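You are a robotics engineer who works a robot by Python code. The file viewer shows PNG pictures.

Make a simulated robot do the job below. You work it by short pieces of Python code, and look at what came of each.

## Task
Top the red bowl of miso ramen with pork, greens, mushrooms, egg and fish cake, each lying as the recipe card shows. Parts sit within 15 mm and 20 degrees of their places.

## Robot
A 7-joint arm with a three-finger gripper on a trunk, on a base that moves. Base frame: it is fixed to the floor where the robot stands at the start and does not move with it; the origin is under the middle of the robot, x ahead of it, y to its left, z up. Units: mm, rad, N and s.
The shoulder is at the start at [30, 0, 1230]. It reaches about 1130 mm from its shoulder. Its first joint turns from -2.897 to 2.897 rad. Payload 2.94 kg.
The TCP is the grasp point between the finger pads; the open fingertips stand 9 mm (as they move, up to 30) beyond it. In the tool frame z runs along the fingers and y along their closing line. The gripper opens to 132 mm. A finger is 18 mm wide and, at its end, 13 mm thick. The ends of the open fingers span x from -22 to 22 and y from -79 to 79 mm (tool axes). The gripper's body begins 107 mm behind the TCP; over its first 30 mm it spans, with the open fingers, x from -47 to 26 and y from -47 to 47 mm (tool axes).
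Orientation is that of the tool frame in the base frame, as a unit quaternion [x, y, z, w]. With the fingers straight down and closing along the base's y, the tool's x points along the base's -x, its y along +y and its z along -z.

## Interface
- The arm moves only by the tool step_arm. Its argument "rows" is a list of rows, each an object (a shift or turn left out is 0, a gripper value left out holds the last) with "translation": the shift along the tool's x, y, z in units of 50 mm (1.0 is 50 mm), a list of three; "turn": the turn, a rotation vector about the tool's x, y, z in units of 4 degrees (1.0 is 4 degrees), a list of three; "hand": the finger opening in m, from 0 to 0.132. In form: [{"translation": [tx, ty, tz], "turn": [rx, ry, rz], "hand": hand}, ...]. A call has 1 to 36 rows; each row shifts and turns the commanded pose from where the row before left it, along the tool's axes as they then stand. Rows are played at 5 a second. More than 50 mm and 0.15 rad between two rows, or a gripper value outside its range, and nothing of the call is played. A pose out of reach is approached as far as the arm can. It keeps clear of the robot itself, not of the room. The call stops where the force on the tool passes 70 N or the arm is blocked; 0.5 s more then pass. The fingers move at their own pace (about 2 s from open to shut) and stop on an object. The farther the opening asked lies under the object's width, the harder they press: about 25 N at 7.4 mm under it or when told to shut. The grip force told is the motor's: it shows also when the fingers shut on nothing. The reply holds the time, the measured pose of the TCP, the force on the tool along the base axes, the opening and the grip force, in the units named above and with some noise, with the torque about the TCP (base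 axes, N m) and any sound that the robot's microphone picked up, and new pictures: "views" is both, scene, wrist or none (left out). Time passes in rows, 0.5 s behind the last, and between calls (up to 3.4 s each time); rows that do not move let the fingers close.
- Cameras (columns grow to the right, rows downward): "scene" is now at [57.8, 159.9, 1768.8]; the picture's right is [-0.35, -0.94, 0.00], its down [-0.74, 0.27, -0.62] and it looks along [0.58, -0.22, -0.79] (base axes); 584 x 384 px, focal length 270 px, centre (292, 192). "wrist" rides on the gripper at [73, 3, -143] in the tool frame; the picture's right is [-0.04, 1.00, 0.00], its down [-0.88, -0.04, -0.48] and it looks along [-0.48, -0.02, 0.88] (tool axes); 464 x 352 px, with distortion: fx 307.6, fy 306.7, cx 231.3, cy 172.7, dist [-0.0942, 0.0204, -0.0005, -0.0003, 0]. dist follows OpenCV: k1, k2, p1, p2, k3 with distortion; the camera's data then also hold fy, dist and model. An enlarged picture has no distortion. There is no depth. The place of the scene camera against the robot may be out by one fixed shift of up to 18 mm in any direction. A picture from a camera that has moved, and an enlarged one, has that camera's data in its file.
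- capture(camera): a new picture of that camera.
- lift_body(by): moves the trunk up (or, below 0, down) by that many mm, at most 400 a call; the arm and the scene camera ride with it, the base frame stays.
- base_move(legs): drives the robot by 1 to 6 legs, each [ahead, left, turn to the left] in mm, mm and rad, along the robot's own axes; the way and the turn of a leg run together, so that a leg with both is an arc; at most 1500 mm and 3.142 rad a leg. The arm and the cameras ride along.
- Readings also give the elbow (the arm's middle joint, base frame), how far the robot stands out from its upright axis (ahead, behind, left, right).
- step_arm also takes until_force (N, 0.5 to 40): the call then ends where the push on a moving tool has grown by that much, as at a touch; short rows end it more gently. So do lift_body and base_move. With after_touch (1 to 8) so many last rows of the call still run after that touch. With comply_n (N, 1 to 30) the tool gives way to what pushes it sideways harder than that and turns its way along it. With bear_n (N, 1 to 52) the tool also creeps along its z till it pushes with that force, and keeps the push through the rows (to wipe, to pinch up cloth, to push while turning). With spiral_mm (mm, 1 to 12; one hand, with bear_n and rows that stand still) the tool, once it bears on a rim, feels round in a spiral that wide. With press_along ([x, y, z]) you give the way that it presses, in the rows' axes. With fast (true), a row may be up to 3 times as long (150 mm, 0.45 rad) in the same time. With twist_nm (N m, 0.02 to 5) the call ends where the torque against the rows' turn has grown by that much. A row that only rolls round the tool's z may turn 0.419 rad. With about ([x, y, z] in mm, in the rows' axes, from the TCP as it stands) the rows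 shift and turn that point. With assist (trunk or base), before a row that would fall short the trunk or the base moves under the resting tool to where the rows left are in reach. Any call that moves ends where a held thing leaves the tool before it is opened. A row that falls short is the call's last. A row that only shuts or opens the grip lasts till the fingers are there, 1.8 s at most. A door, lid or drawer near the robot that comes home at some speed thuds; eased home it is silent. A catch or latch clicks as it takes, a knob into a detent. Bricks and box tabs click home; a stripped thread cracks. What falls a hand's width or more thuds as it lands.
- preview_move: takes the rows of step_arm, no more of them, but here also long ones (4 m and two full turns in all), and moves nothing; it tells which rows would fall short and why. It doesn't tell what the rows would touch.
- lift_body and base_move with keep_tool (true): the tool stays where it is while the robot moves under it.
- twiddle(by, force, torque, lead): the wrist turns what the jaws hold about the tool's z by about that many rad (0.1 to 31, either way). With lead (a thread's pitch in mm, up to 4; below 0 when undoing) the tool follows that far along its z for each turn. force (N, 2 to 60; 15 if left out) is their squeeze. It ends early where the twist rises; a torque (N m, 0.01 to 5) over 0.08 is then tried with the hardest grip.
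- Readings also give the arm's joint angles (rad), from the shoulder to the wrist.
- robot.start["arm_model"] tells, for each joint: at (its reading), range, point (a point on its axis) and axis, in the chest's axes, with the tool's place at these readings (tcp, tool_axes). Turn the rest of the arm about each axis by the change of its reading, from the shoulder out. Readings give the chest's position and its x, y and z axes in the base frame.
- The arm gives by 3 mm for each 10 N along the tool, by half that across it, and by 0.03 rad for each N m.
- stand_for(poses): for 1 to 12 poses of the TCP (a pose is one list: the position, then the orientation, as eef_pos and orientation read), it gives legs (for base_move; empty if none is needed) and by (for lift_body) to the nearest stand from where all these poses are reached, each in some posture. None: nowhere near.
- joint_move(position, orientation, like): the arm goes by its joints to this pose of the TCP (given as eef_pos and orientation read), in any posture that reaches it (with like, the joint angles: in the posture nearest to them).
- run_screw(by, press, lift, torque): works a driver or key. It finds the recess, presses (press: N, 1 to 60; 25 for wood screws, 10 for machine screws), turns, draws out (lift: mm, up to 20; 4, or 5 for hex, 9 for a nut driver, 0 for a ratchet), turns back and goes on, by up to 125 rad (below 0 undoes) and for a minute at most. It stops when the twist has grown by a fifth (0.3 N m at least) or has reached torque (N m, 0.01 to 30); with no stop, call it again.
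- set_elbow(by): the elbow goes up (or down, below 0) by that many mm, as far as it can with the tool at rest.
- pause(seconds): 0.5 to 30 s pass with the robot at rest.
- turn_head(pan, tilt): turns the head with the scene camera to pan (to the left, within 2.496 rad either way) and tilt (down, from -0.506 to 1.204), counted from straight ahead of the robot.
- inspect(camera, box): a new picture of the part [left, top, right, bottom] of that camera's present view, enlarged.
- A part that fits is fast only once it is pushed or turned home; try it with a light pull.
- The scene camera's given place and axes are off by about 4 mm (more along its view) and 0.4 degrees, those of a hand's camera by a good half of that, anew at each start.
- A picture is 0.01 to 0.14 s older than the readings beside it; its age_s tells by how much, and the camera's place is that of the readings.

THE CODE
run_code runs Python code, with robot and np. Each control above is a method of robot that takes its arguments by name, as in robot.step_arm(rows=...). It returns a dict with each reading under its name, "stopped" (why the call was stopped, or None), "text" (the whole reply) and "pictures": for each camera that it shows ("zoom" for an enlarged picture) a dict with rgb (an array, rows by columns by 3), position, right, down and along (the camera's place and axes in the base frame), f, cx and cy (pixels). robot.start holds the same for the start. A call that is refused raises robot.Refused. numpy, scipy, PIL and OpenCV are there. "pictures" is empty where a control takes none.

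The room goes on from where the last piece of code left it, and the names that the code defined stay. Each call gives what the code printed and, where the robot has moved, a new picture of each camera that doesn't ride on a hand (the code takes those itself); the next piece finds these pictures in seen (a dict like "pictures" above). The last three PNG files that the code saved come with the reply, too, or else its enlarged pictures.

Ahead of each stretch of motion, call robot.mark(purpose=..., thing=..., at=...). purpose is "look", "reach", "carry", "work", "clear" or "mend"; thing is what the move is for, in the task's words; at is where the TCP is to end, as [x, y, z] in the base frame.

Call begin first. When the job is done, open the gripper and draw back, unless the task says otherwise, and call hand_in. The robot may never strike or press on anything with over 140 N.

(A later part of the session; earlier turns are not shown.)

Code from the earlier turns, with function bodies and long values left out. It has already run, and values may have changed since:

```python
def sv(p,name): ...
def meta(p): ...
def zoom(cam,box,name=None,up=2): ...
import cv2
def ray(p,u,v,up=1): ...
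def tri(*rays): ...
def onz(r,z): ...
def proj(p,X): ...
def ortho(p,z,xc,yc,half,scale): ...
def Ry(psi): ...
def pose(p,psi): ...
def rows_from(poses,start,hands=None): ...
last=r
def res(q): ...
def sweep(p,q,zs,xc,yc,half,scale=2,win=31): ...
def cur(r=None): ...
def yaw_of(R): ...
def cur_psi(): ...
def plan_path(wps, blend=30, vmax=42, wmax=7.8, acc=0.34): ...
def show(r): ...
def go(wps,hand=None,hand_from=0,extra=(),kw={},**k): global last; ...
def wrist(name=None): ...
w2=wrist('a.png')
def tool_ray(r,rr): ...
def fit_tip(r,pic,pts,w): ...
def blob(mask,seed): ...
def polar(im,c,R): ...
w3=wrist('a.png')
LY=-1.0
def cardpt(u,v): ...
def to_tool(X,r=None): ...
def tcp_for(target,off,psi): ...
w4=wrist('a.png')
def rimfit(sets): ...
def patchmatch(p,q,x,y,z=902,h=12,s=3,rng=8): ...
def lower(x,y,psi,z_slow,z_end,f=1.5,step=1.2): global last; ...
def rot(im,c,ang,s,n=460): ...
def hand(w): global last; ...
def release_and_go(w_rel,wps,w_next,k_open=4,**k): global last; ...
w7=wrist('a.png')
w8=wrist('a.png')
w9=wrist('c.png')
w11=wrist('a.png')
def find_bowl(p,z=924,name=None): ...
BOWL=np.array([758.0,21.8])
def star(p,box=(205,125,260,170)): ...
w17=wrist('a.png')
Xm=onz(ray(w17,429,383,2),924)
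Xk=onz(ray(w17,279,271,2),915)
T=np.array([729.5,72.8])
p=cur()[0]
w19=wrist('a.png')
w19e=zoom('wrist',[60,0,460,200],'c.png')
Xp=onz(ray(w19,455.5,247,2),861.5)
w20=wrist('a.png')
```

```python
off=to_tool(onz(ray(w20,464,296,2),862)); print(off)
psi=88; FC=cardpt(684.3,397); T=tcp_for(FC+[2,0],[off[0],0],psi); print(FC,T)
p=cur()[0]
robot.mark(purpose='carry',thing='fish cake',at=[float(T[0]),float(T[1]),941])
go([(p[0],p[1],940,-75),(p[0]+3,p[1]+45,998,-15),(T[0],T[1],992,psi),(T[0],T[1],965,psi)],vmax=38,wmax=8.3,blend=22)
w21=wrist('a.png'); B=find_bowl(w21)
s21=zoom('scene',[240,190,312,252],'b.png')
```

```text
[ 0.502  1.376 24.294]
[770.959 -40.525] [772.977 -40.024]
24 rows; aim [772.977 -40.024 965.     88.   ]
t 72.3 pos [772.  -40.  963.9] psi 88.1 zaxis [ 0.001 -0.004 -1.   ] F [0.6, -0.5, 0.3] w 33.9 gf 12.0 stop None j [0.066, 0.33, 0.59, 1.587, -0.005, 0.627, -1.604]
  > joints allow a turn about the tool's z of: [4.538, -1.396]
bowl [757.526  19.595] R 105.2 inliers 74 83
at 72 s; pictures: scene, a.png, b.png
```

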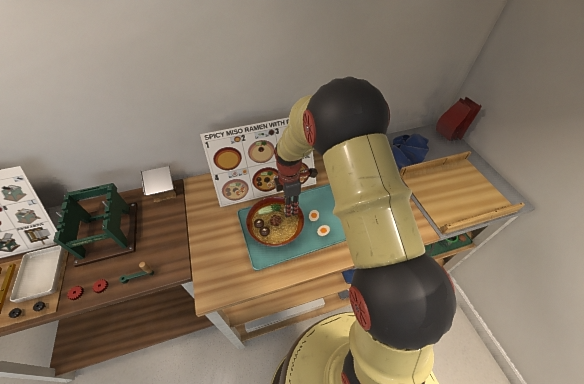

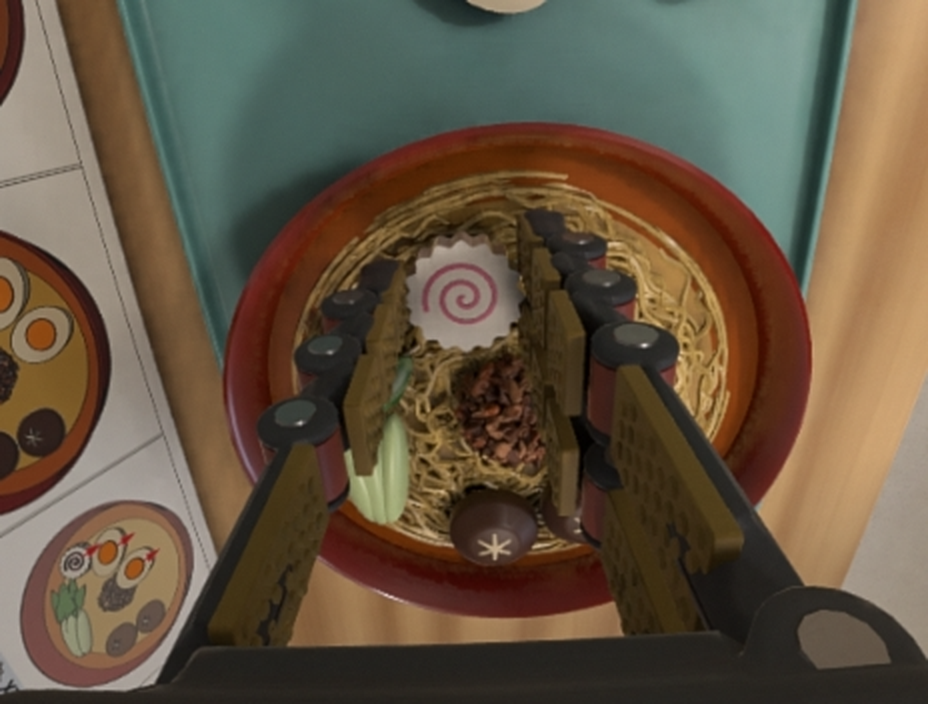

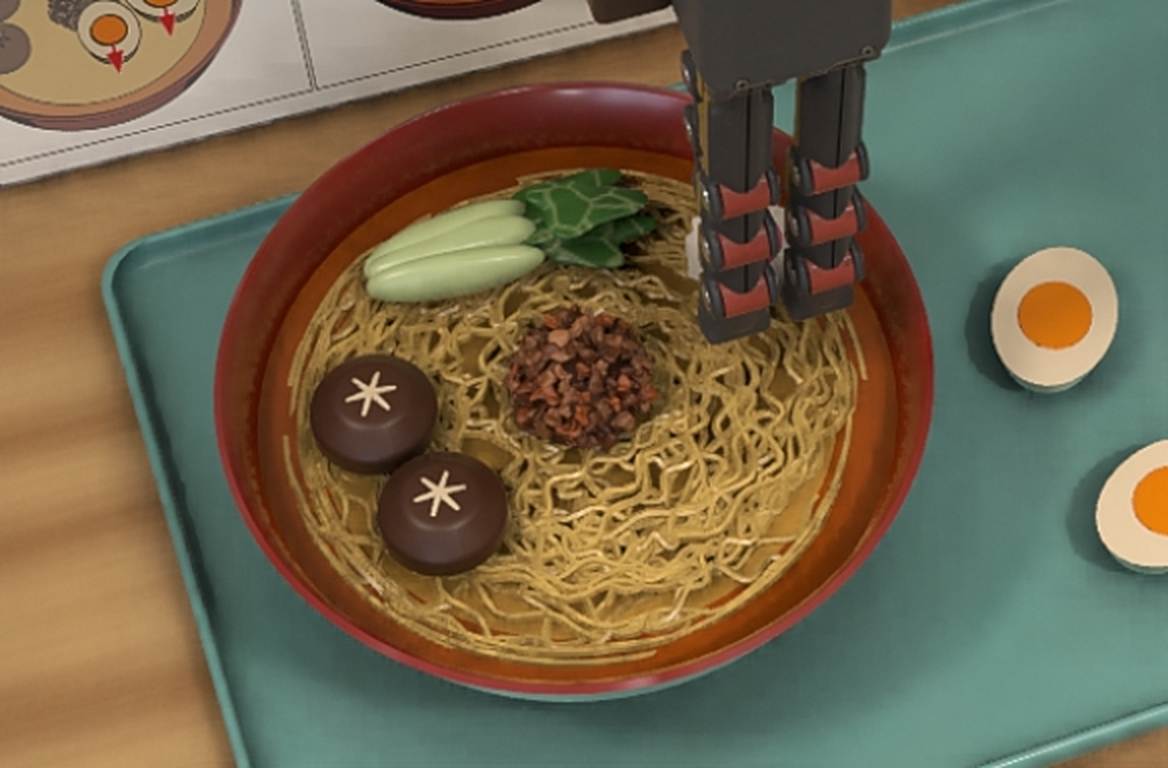

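```python
lower(773.5,-40.5,88,945.5,935)
w22=wrist('c.png')
assert last['stopped'] and cur()[0][2]<944.5
p=cur()[0]
robot.mark(purpose='clear',thing='fish cake',at=[float(v) for v in p])
hand(40)
robot.mark(purpose='reach',thing='egg',at=[682,-142,930])
p=cur()[0]
go([(p[0],p[1],990,88),(682,-142,985,109.7),(682,-142,930,109.7)],blend=24,vmax=36,hand=52,hand_from=3)
w23=wrist('a.png'); r23=last
s23=zoom('scene',[240,190,312,252],'b.png')
```

```text
t 74.7 pos [772.4 -39.3 942.9] psi 88.1 zaxis [ 0.001 -0.004 -1.   ] F [1.3, -0.4, 0.2] w 33.9 gf 11.5 stop stopped in row 9: the force on the tool changed by as much as was asked; the commanded pose now lies on the row's line, as far along as the tool got j [0.068, 0.361, 0.606, 1.574, -0.005, 0.593, -1.604]
  > joints allow a turn about the tool's z of: [4.538, -1.396]
  > stopped in row 9: the force on the tool changed by as much as was asked; the commanded pose now lies on the row's line, as far along as the tool got
t 75.5 pos [773.1 -41.  942.4] psi 88.1 zaxis [-0.    -0.006 -1.   ] F [0.1, 0.7, 0.2] w 39.6 gf 0.1 stop None j [0.068, 0.365, 0.606, 1.571, -0.007, 0.593, -1.604]
  > mean force: [0.13, -0.2, -0.05]
  > joints allow a turn about the tool's z of: [4.538, -1.396]
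9 rows; aim [ 682.  -142.   930.   109.7]
t 78.2 pos [ 682.  -142.2  928.3] psi 109.8 zaxis [-0.001  0.006 -1.   ] F [0.3, 0.4, 0.3] w 51.9 gf 0.0 stop None j [0.295, 0.246, 0.684, 1.735, 0.016, 0.475, -2.229]
  > joints allow a turn about the tool's z of: [5.236, -0.698]
at 78 s; pictures: scene, c.png, a.png, b.png
```

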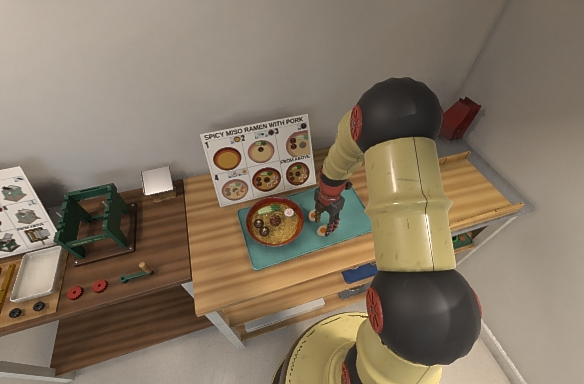

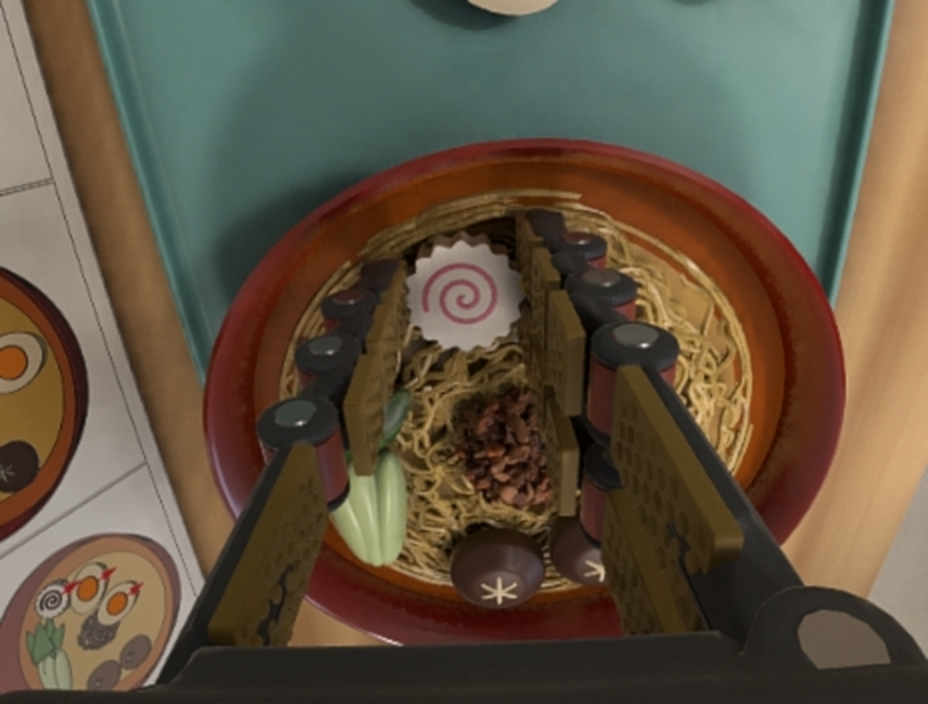

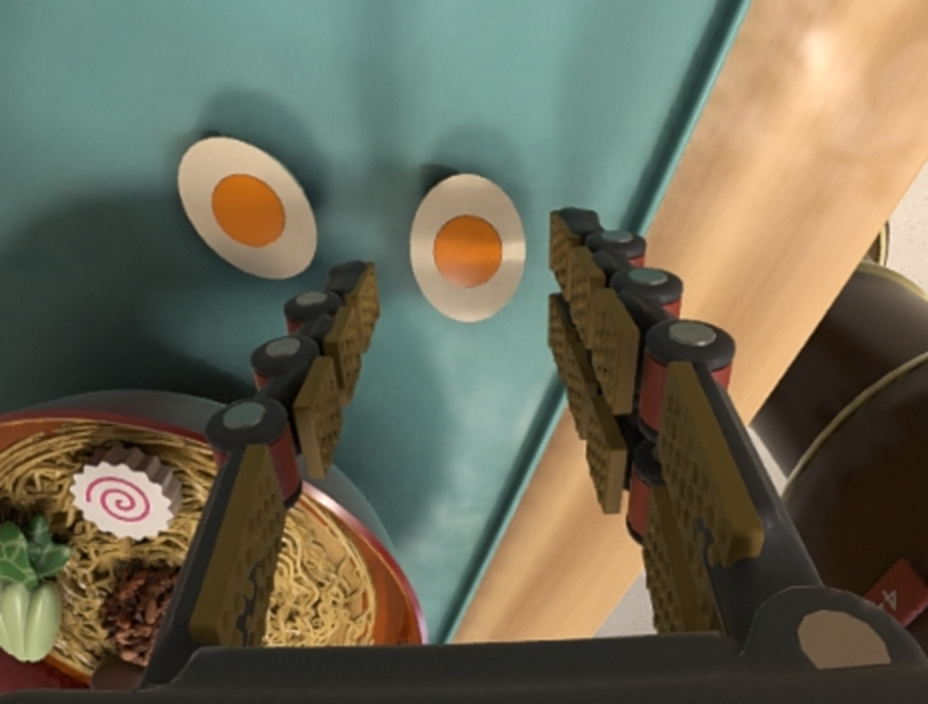

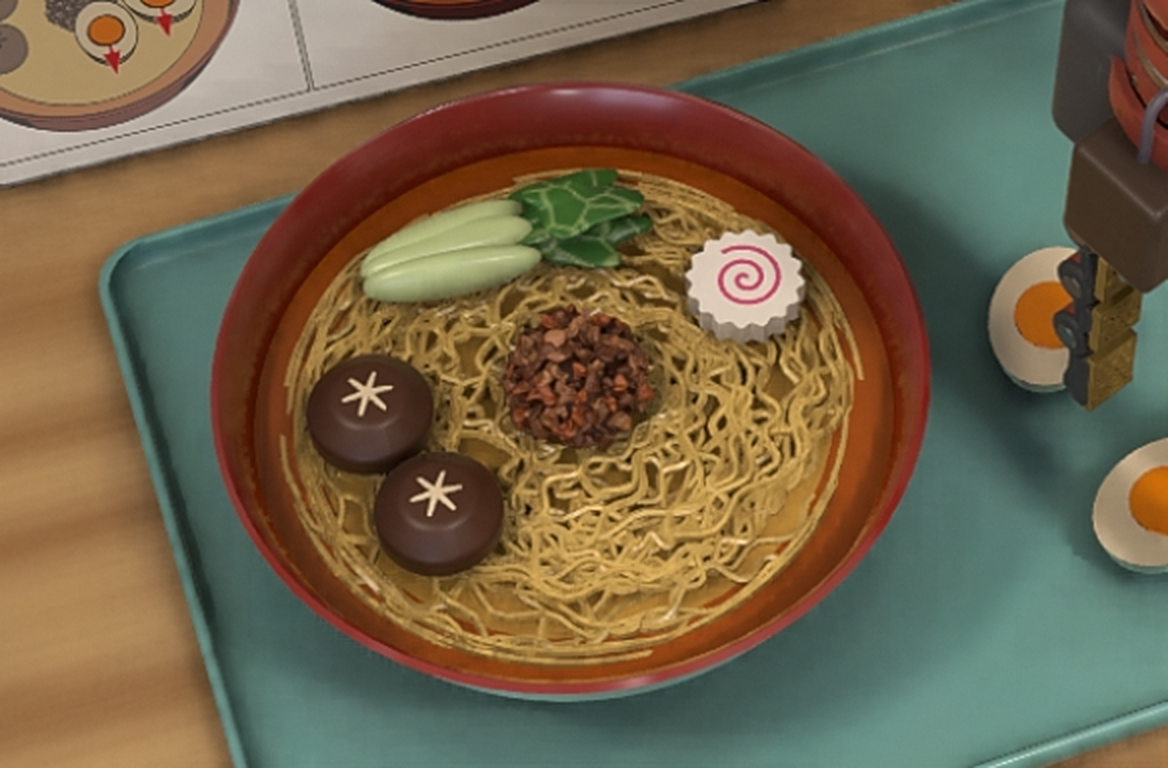

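```python
print(tri(ray(w23,468,251,2),ray(w8,614,83,2),ray(w7,592,75,2),ray(w2,850.5,291,2)))
print(tri(ray(w23,248,210,2),ray(w19e,430.5,56,2),ray(w8,791,278,2),ray(w7,737,233.5,2),ray(w3,839.5,536,2)))
def egg_fit(p,X,z,s=6,name=None):
    o=ortho(p,z,X[0],X[1],40,s); oi=o.astype(int); n=o.shape[0]
    c=blob(oi[...,0]-oi[...,1]>0,(n//2,n//2)); e=cv2.fitEllipse(c)
    y=cv2.fitEllipse(blob(oi[...,0]-oi[...,2]>80,(n//2,n//2)))
    C=np.array([X[0]-(e[0][1]-n/2)/s,X[1]-(e[0][0]-n/2)/s])
    a=np.radians(e[2]); P=(c[:,0]-e[0])@np.array([[np.cos(a),-np.sin(a)],[np.sin(a),np.cos(a)]])/s
    ws=[round(float(np.ptp(P[abs(P[:,1]-t)<0.3,0])),1) for t in (-20,-13,0,13,20)]
    print('egg',C,np.array(e[1])/s,'yaw',-e[2],'yolk off',(np.array(y[0])-e[0])/s,'widths',ws)
    return C,-e[2]
w23z=zoom('wrist',[75,50,285,180],'a.png')
E,ya=egg_fit(w23z,(682,-142),870.8); egg_fit(w23z,(756,-134),870.8)
```

```text
(array([ 681.941, -140.553,  867.276]), [np.float64(2.243811503018855), np.float64(0.531050763659707), np.float64(0.8739016170421113), np.float64(1.0819890988605965)])
(array([ 756.934, -133.791,  870.073]), [np.float64(2.6607107047422507), np.float64(1.2590851835515957), np.float64(1.0568227775778247), np.float64(1.3789820370103056), np.float64(0.4577123316858883)])
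egg [ 682.692 -143.883] [39.442 53.622] yaw -70.0324478149414 yolk off [0.024 0.208] widths [26.8, 34.5, 39.8, 34.5, 26.4]
egg [ 757.869 -136.043] [39.755 53.805] yaw -36.258663177490234 yolk off [-0.016  0.046] widths [27.1, 35.0, 40.0, 34.8, 26.8]
at 78 s; pictures: a.png
```

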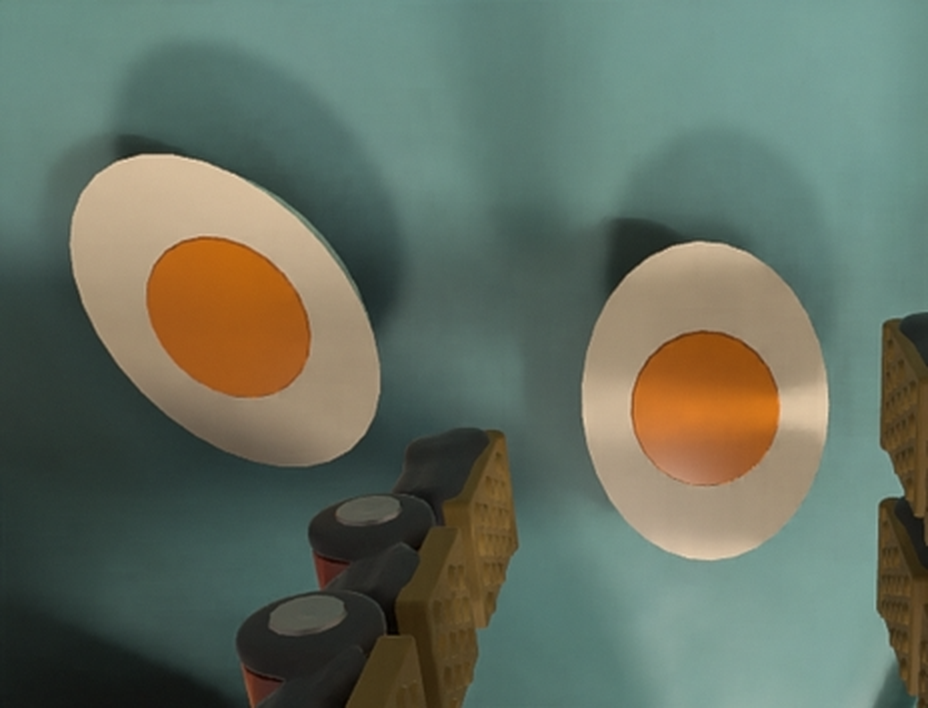

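```python
robot.mark(purpose='reach',thing='egg',at=[682.9,-143.3,893])
go([(682.9,-143.3,912,110),(682.9,-143.3,892.5,110)],vmax=20,extra=[{'hand':0.0345},{}])
w24=wrist('a.png'); r24=last
w24z=zoom('wrist',[165,85,300,205],'c.png')
s24=zoom('scene',[295,200,355,250],'b.png')
```

```text
7 rows; aim [ 682.9 -143.3  892.5  110. ]
t 80.9 pos [ 683.9 -143.4  894.4] psi 109.8 zaxis [ 0.001 -0.006 -1.   ] F [0.7, 0.5, 0.0] w 38.3 gf 8.8 stop None j [0.291, 0.302, 0.714, 1.705, -0.005, 0.412, -2.206]
  > mean force: [0.34, 0.05, 0.07]
  > joints allow a turn about the tool's z of: [5.236, -0.698]
at 81 s; pictures: scene, a.png, c.png, b.png
```

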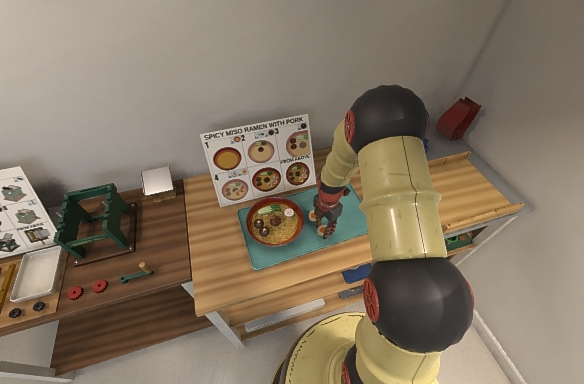

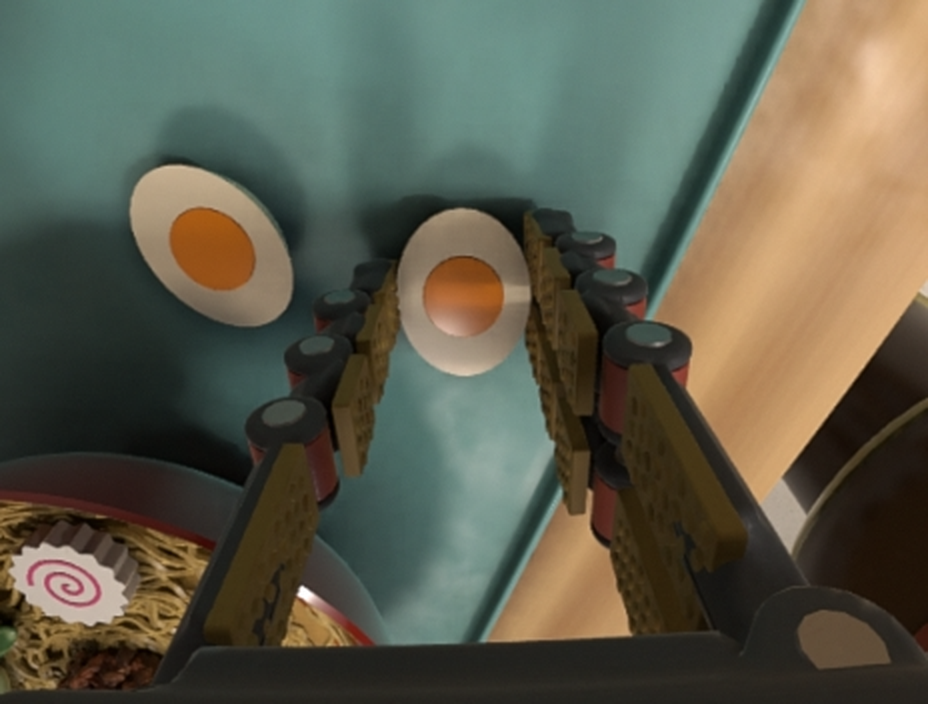

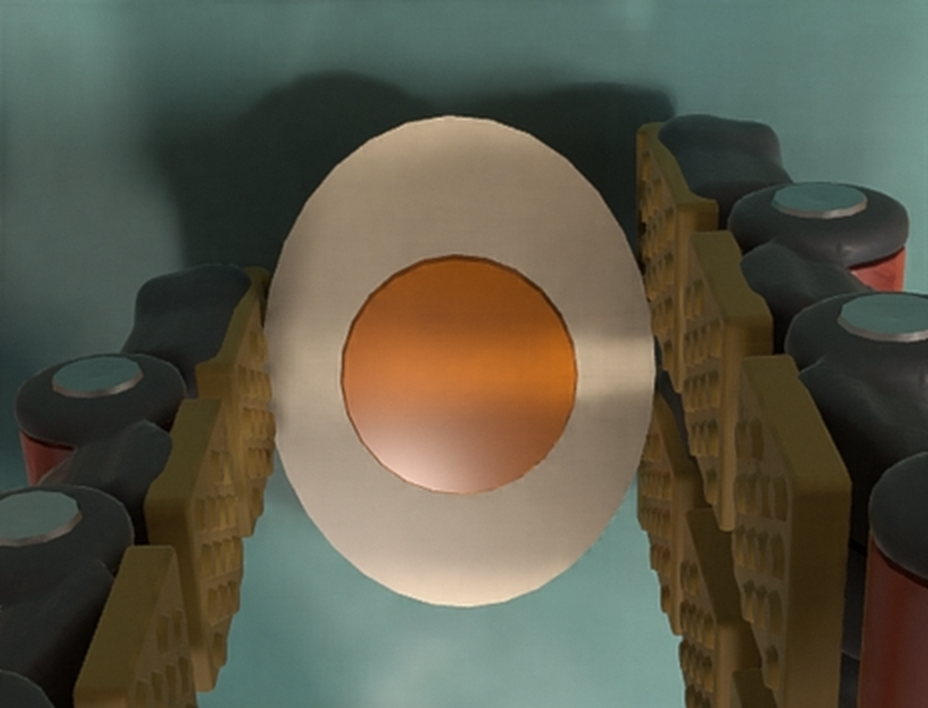

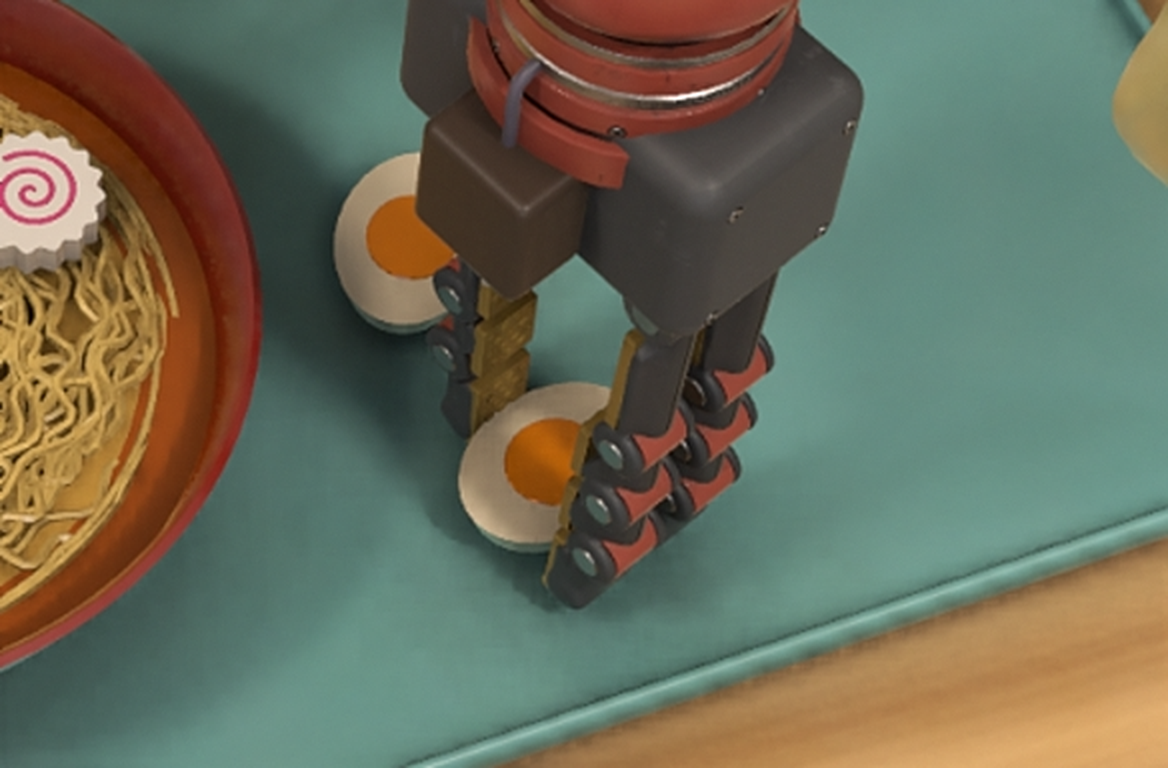

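```python
from scipy.optimize import minimize
E1=cardpt(661.6,566.3); E2=cardpt(533.4,668); Y1=59.8+LY; Y2=20.5+LY
def r2(a): a=np.radians(a); return np.array([[np.cos(a),-np.sin(a)],[np.sin(a),np.cos(a)]])
th=np.linspace(0,2*np.pi,360)
def ell(C,y): return C+np.stack([26.8*np.cos(th),19.75*np.sin(th)],1)@r2(y).T
def thumb_gap(C1,y1,C2,y2,w=42):
    P=(ell(C1,y1)-C2)@r2(y2); d=np.abs(P-[0,-(w/2+6.5)])-[9,6.5]
    return (np.linalg.norm(np.maximum(d,0),axis=1)+np.minimum(d.max(1),0)).min()
FCa=np.array([773.,-40.8])
def fish_gap(C1,y1): return np.linalg.norm(ell(C1,y1)-FCa,axis=1).min()-17.5
print(E1,E2,thumb_gap(E1,Y1,E2,Y2),fish_gap(E1,Y1))
f=lambda q:q[0]**2+q[1]**2+q[3]**2+q[4]**2+0.4*(q[2]**2+q[5]**2)
s=minimize(f,[3,-4,0,-3,4,0],constraints=[{'type':'ineq','fun':lambda q:thumb_gap(E1+q[:2],Y1+q[2],E2+q[3:5],Y2+q[5])-0.7},{'type':'ineq','fun':lambda q:fish_gap(E1+q[:2],Y1+q[2])-2},{'type':'ineq','fun':lambda q:66-np.linalg.norm(E1+q[:2]-BOWL)}])
print(s.x); qopt=s.x
C,y=egg_fit(w24z,(683,-143),870.8); off=to_tool([*C,870.8]); print(off)
```

```text
[726.207 -33.728] [699.853   0.711] -6.40152530170268 9.15096590748039
[ 4.071 -4.368  0.66  -3.939  4.656 -1.148]
egg [ 678.457 -134.158] [64.945 73.773] yaw -146.175048828125 yolk off [ 8.368 -4.044] widths [55.0, 42.2, 53.1, 40.7, 22.1]
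[-10.671   1.969  23.543]
at 81 s; pictures: none, as the robot has not moved
```

```python
off=to_tool(onz(ray(w24z,459,374,2),871)); print(off)
psi=59.5; T=tcp_for(E1+qopt[:2],[off[0],0.3],psi); print(T)
p=cur()[0]
robot.mark(purpose='carry',thing='egg',at=[float(T[0]),float(T[1]),950])
go([(p[0],p[1],1000,110),(T[0],T[1],1000,psi),(T[0],T[1],972,psi)],vmax=32,blend=26)
w25=wrist('a.png'); B=find_bowl(w25)
s25=zoom('scene',[240,190,312,252],'b.png')
```

```text
[-2.309  0.452 23.388]
[729.364 -40.237]
13 rows; aim [729.364 -40.237 972.     59.5  ]
t 84.3 pos [728.8 -39.3 971.1] psi 59.7 zaxis [ 0.001  0.003 -1.   ] F [0.6, -1.2, -0.4] w 37.7 gf 8.9 stop None j [0.073, 0.229, 0.627, 1.7, 0.003, 0.583, -1.124]
  > joints allow a turn about the tool's z of: [4.014, -1.745]
bowl [757.751  20.678] R 105.1 inliers 77 89
at 84 s; pictures: scene, a.png, b.png
```

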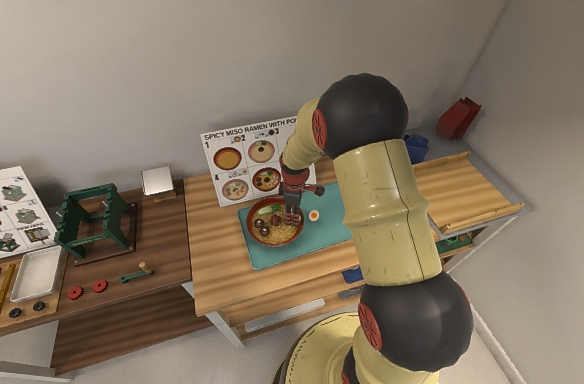

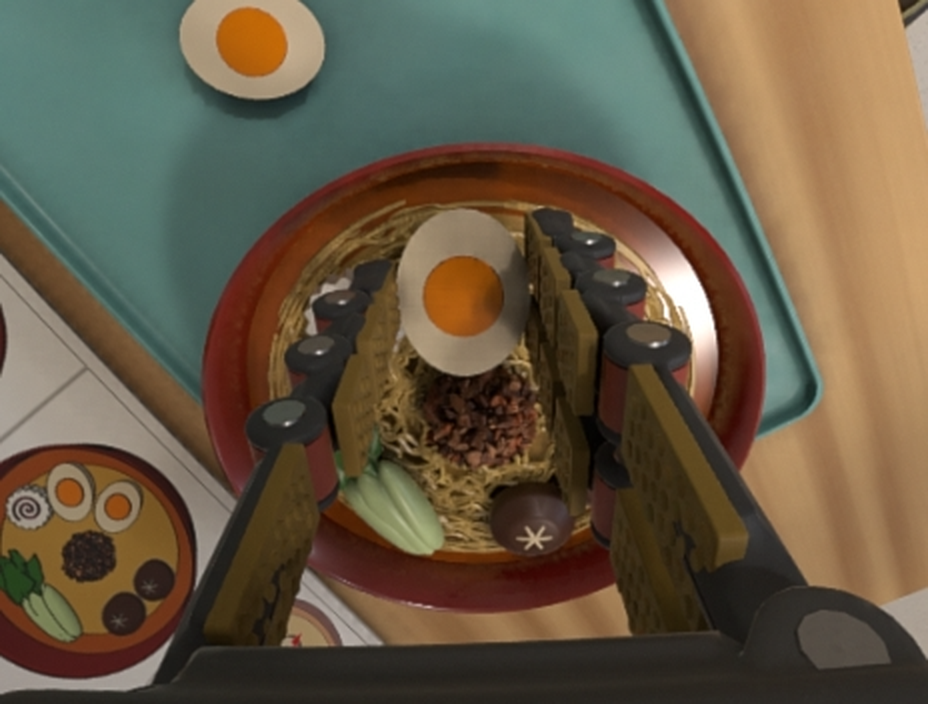

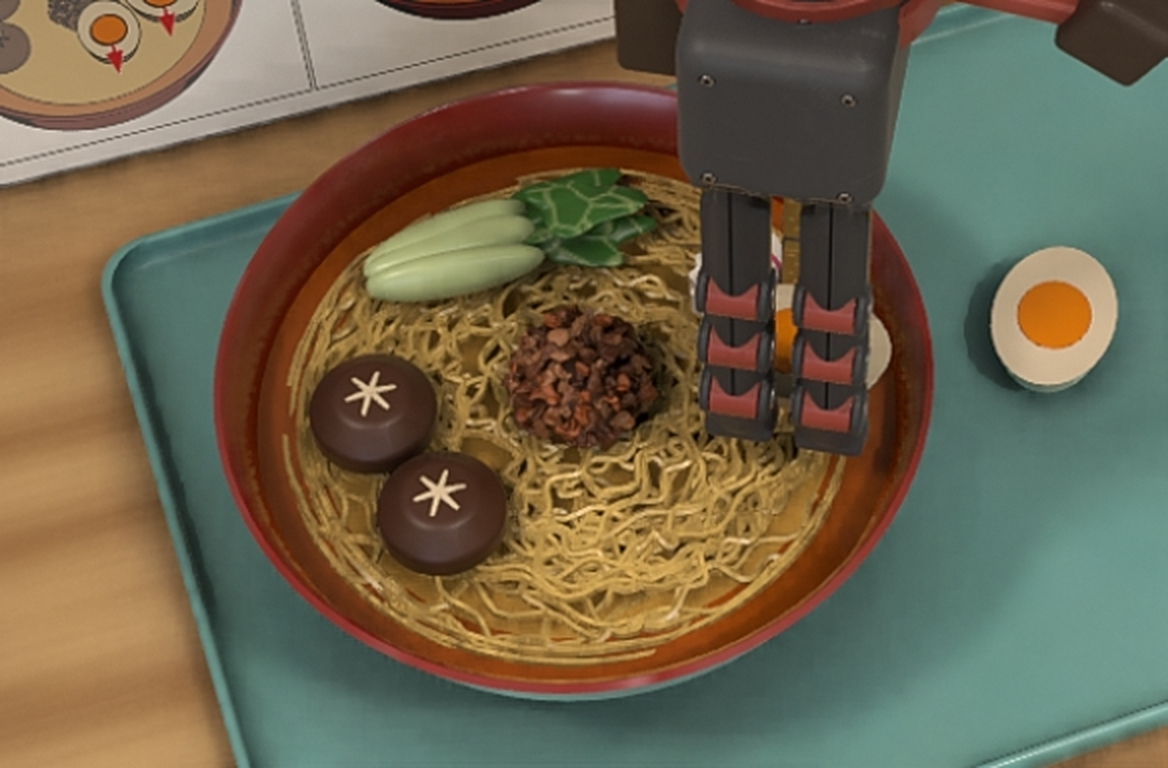

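```python
lower(729.6,-40.3,59.5,954,946,step=1.0)
w26=wrist('a.png')
s26=zoom('scene',[240,190,312,252],'b.png')
```

```text
t 86.9 pos [729.4 -39.9 949. ] psi 59.7 zaxis [ 0.001  0.003 -1.   ] F [-0.8, -0.3, -0.1] w 37.7 gf 9.2 stop stopped in row 10: the force on the tool changed by as much as was asked; the commanded pose now lies on the row's line, as far along as the tool got j [0.077, 0.262, 0.642, 1.686, 0.005, 0.546, -1.127]
  > joints allow a turn about the tool's z of: [4.014, -1.745]
  > stopped in row 10: the force on the tool changed by as much as was asked; the commanded pose now lies on the row's line, as far along as the tool got
at 87 s; pictures: scene, a.png, b.png
```

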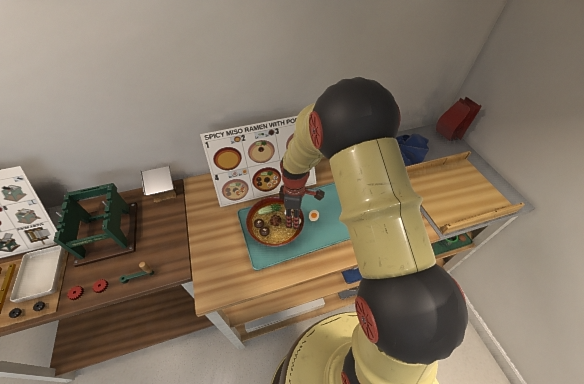

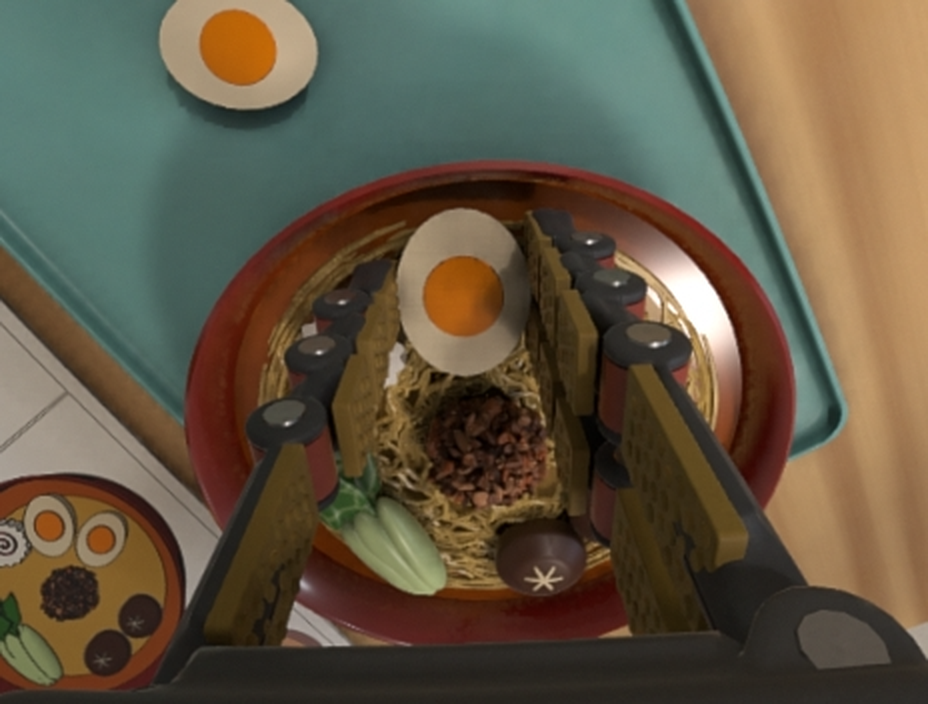

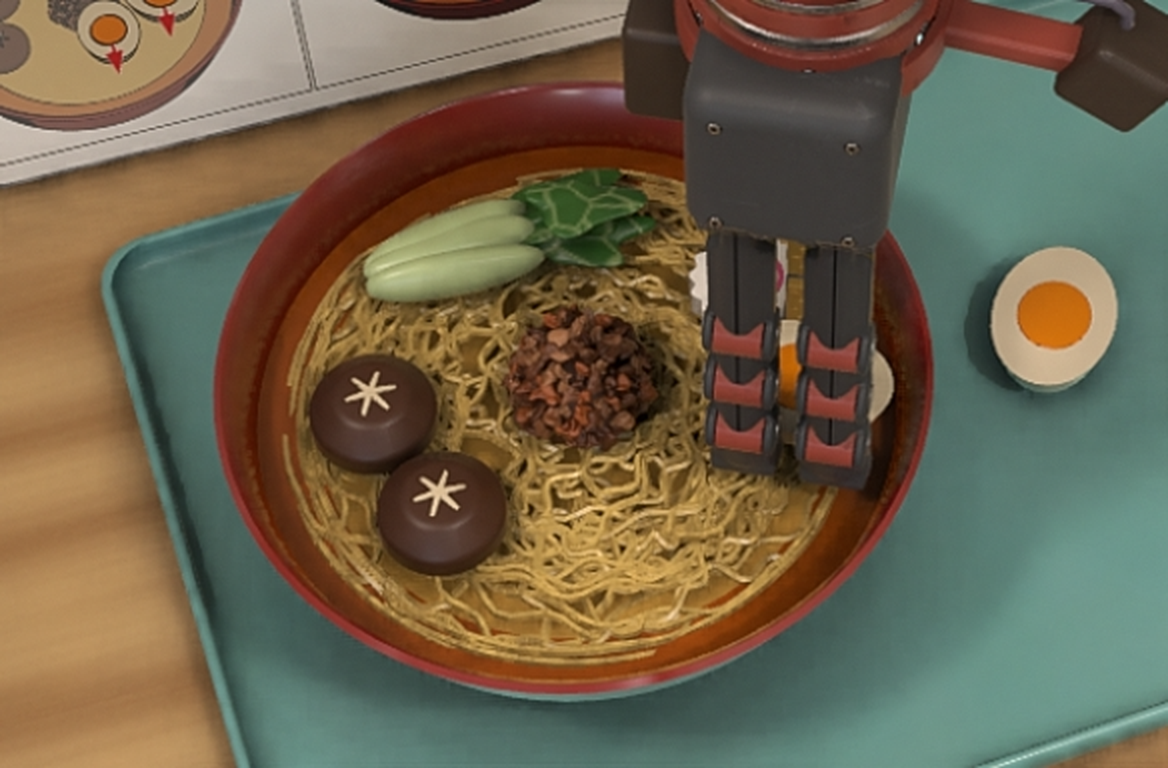

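```python
def onx(rr,x): o,d=rr; return o+d*(x-o[0])/d[0]
for u,x in (((205,425),10.5),((250,355),10.5),((285,305),10.5),((735,345),23.5),((682,283),23.5),((646,243),23.5)):
    print(onx(tool_ray(r23,ray(w23,*u,2)),x))
Ef=np.array([757,-134.5])
for psi,c in ((-36.3,[(24,46),(-24,46)]),(143.7,[(11,-46),(-11,-46)])):
    print(psi,[np.linalg.norm(Ef+Ry(psi).apply([*k,0])[:2]-BOWL)-106 for k in c])
```

```text
[ 10.5   -48.701 -52.952]
[ 10.5   -48.313 -26.489]
[ 10.5   -47.258  -0.066]
[ 23.5    46.067 -53.435]
[ 23.5    45.421 -26.09 ]
[23.5   44.495 -0.582]
-36.3 [np.float64(-0.7552217682303279), np.float64(35.00401971293249)]
143.7 [np.float64(24.546024660037972), np.float64(8.0453083897807)]
at 87 s; pictures: none, as the robot has not moved
```

```python
p=cur()[0]
robot.mark(purpose='clear',thing='egg',at=[float(v) for v in p])
hand(47)
robot.mark(purpose='reach',thing='egg',at=[757,-135.5,935])
p=cur()[0]
go([(p[0],p[1],992,59.5),(757,-136,985,143.7),(757,-135.5,935,143.7)],blend=20,vmax=36,wmax=8.3)
w27=wrist('a.png'); r27=last
w27z=zoom('wrist',[170,60,295,185])
s27=zoom('scene',[245,190,335,252],'b.png')
E,ya=egg_fit(w27z,(757,-135),870.8)
```

```text
t 87.7 pos [729.4 -39.  949.8] psi 59.2 zaxis [-0.001  0.002 -1.   ] F [0.2, 0.2, -0.7] w 46.8 gf 0.1 stop None j [0.075, 0.264, 0.642, 1.684, 0.003, 0.548, -1.115]
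  > mean force: [-0.11, 0.29, -0.05]
  > joints allow a turn about the tool's z of: [4.014, -1.745]
15 rows; aim [ 757.  -135.5  935.   143.7]
t 91.6 pos [ 758.6 -137.4  934.7] psi 144.1 zaxis [ 0.004  0.005 -1.   ] F [-0.2, 0.0, -0.3] w 46.8 gf 0.1 stop None j [0.246, 0.37, 0.616, 1.566, 0.01, 0.581, -2.773]
  > joints allow a turn about the tool's z of: [5.76, -0.175]
egg [ 757.631 -134.651] [39.321 53.251] yaw -36.57238006591797 yolk off [-0.155  0.203] widths [26.3, 34.6, 39.6, 34.2, 26.1]
at 92 s; pictures: scene, a.png, b.png
```

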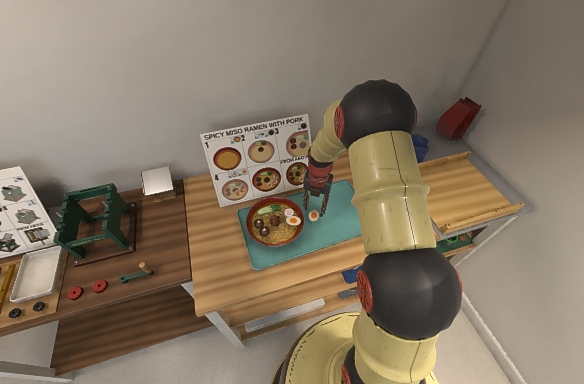

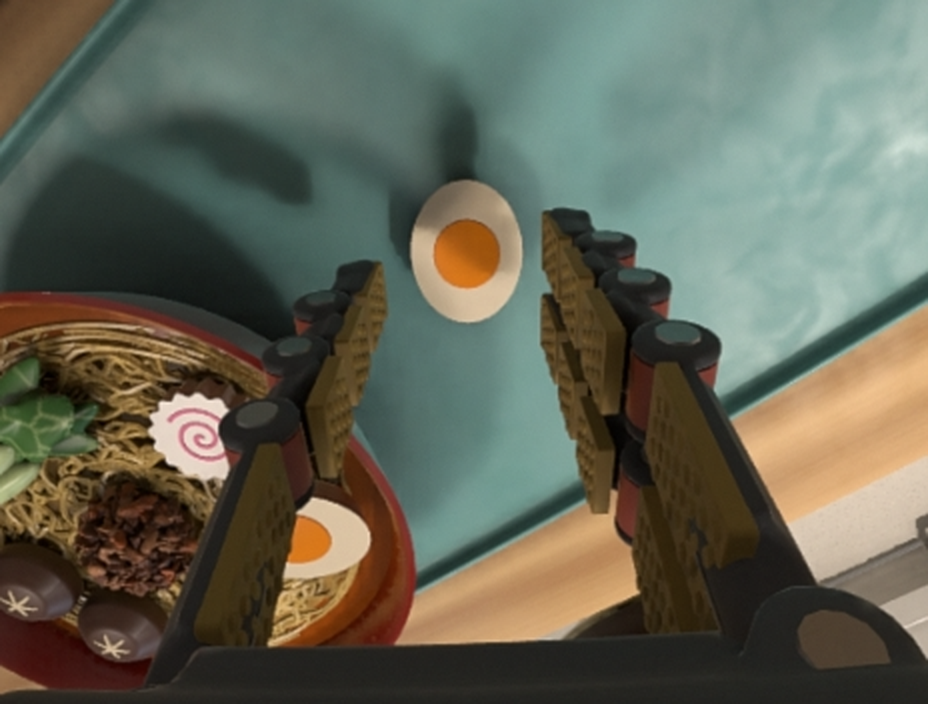

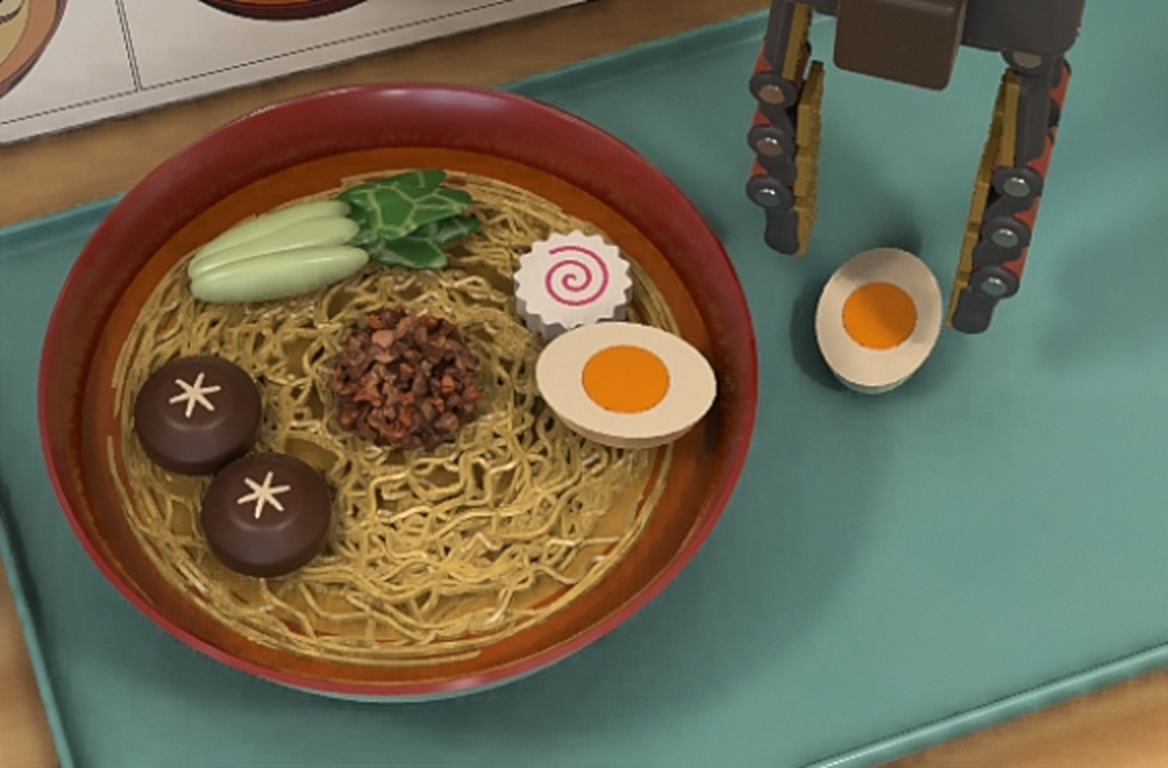

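```python
robot.mark(purpose='reach',thing='egg',at=[758.2,-134.7,893])
go([(758.2,-134.7,915,143.5),(758.2,-134.7,892.7,143.5)],vmax=20,hand=51,extra=[{'hand':0.0345},{}])
w28=wrist('a.png'); r28=last
w28z=zoom('wrist',[165,85,300,205],'b.png')
```

```text
7 rows; aim [ 758.2 -134.7  892.7  143.5]
t 94.0 pos [ 757.5 -132.1  893.8] psi 143.2 zaxis [-0.006 -0.004 -1.   ] F [0.0, 0.9, 0.3] w 37.8 gf 8.1 stop None j [0.236, 0.438, 0.644, 1.534, -0.007, 0.524, -2.73]
  > mean force: [0.15, 0.15, 0.27]
  > joints allow a turn about the tool's z of: [5.76, -0.175]
at 94 s; pictures: scene, a.png, b.png
```

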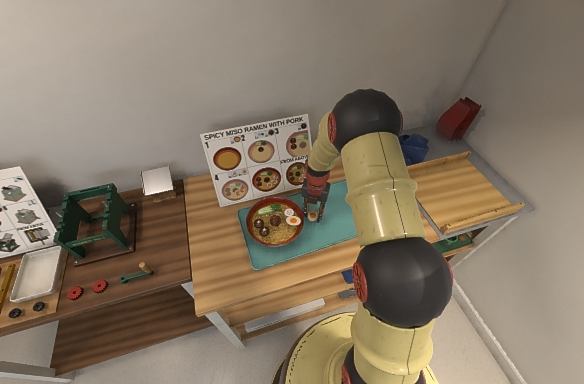

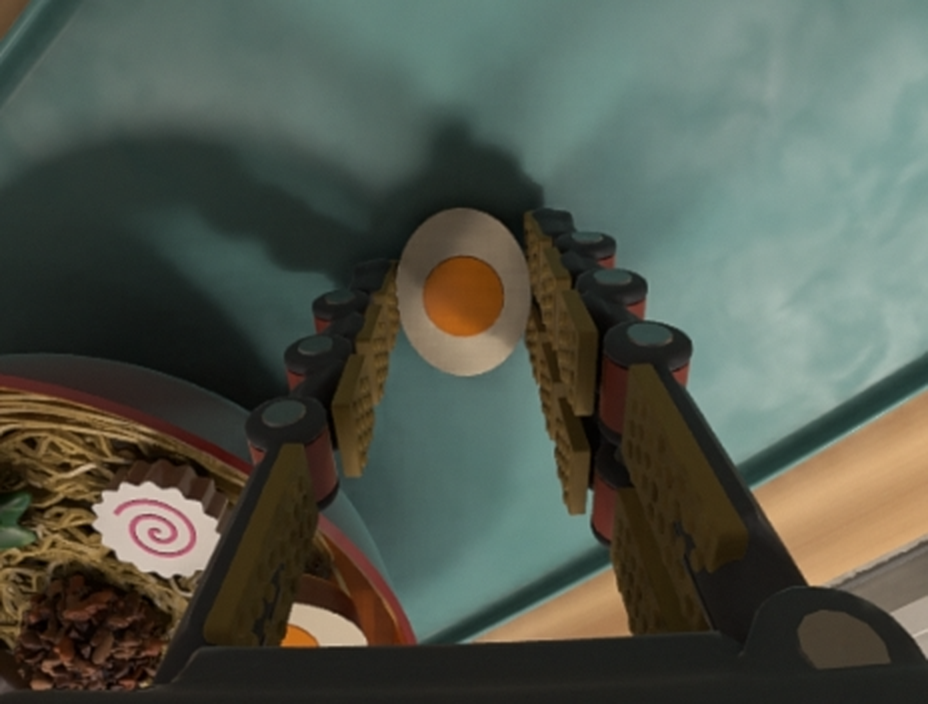

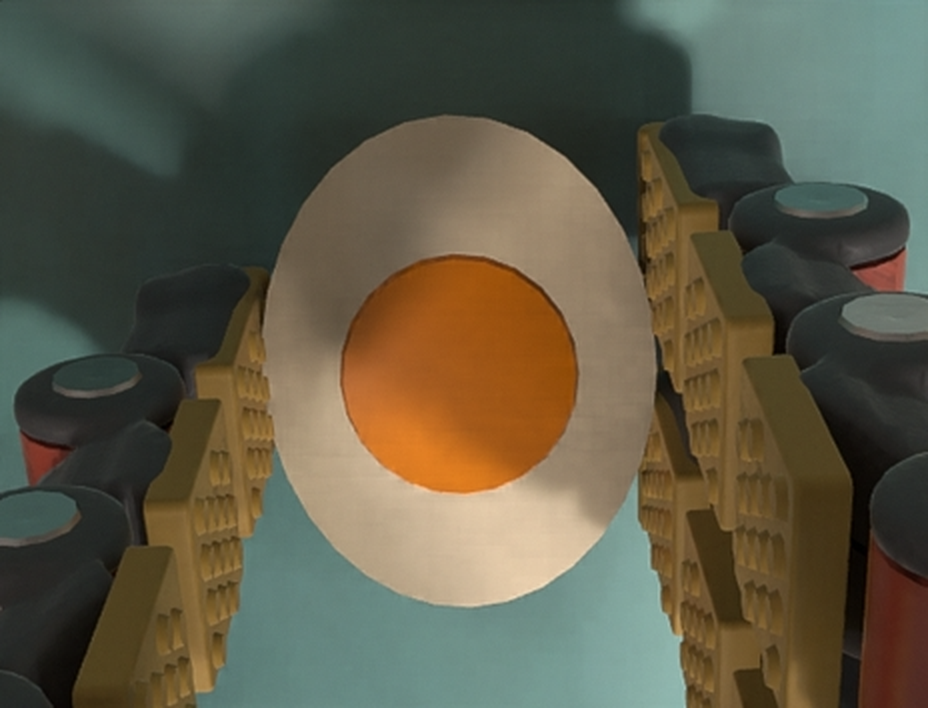

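```python
psi=18.5; T=E2+qopt[3:5]; print(T)
p=cur()[0]
robot.mark(purpose='carry',thing='egg',at=[float(T[0]),float(T[1]),950])
go([(p[0],p[1],1003,143.2),(T[0],T[1],1000,psi),(T[0],T[1],972,psi)],vmax=34,wmax=8.0,blend=30)
w29=wrist('a.png'); B=find_bowl(w29)
s29=zoom('scene',[240,190,312,252],'b.png')
w29z=zoom('wrist',[110,70,320,230],'c.png')
rr=robot.capture(camera='wrist'); print(rr.keys()); print([robot.capture(camera='wrist')['pictures']['wrist']['position'] for i in range(3)])
```

```text
[695.914   5.367]
22 rows; aim [695.914   5.367 972.     18.5  ]
t 99.4 pos [697.    3.2 970.7] psi 18.6 zaxis [ 0.007 -0.003 -1.   ] F [0.3, 1.0, -0.4] w 37.8 gf 7.6 stop None j [-0.009, 0.154, 0.661, 1.784, -0.003, 0.534, -0.318]
  > joints allow a turn about the tool's z of: [3.316, -2.618]
bowl [758.169  21.568] R 105.7 inliers 85 88
dict_keys(['stopped', 'text', 'taken', 'pictures'])
[array([ 624.9,  -16.9, 1114.1]), array([ 624.9,  -16.9, 1114.1]), array([ 624.9,  -16.9, 1114.1])]
at 99 s; pictures: scene, a.png, b.png, c.png
```

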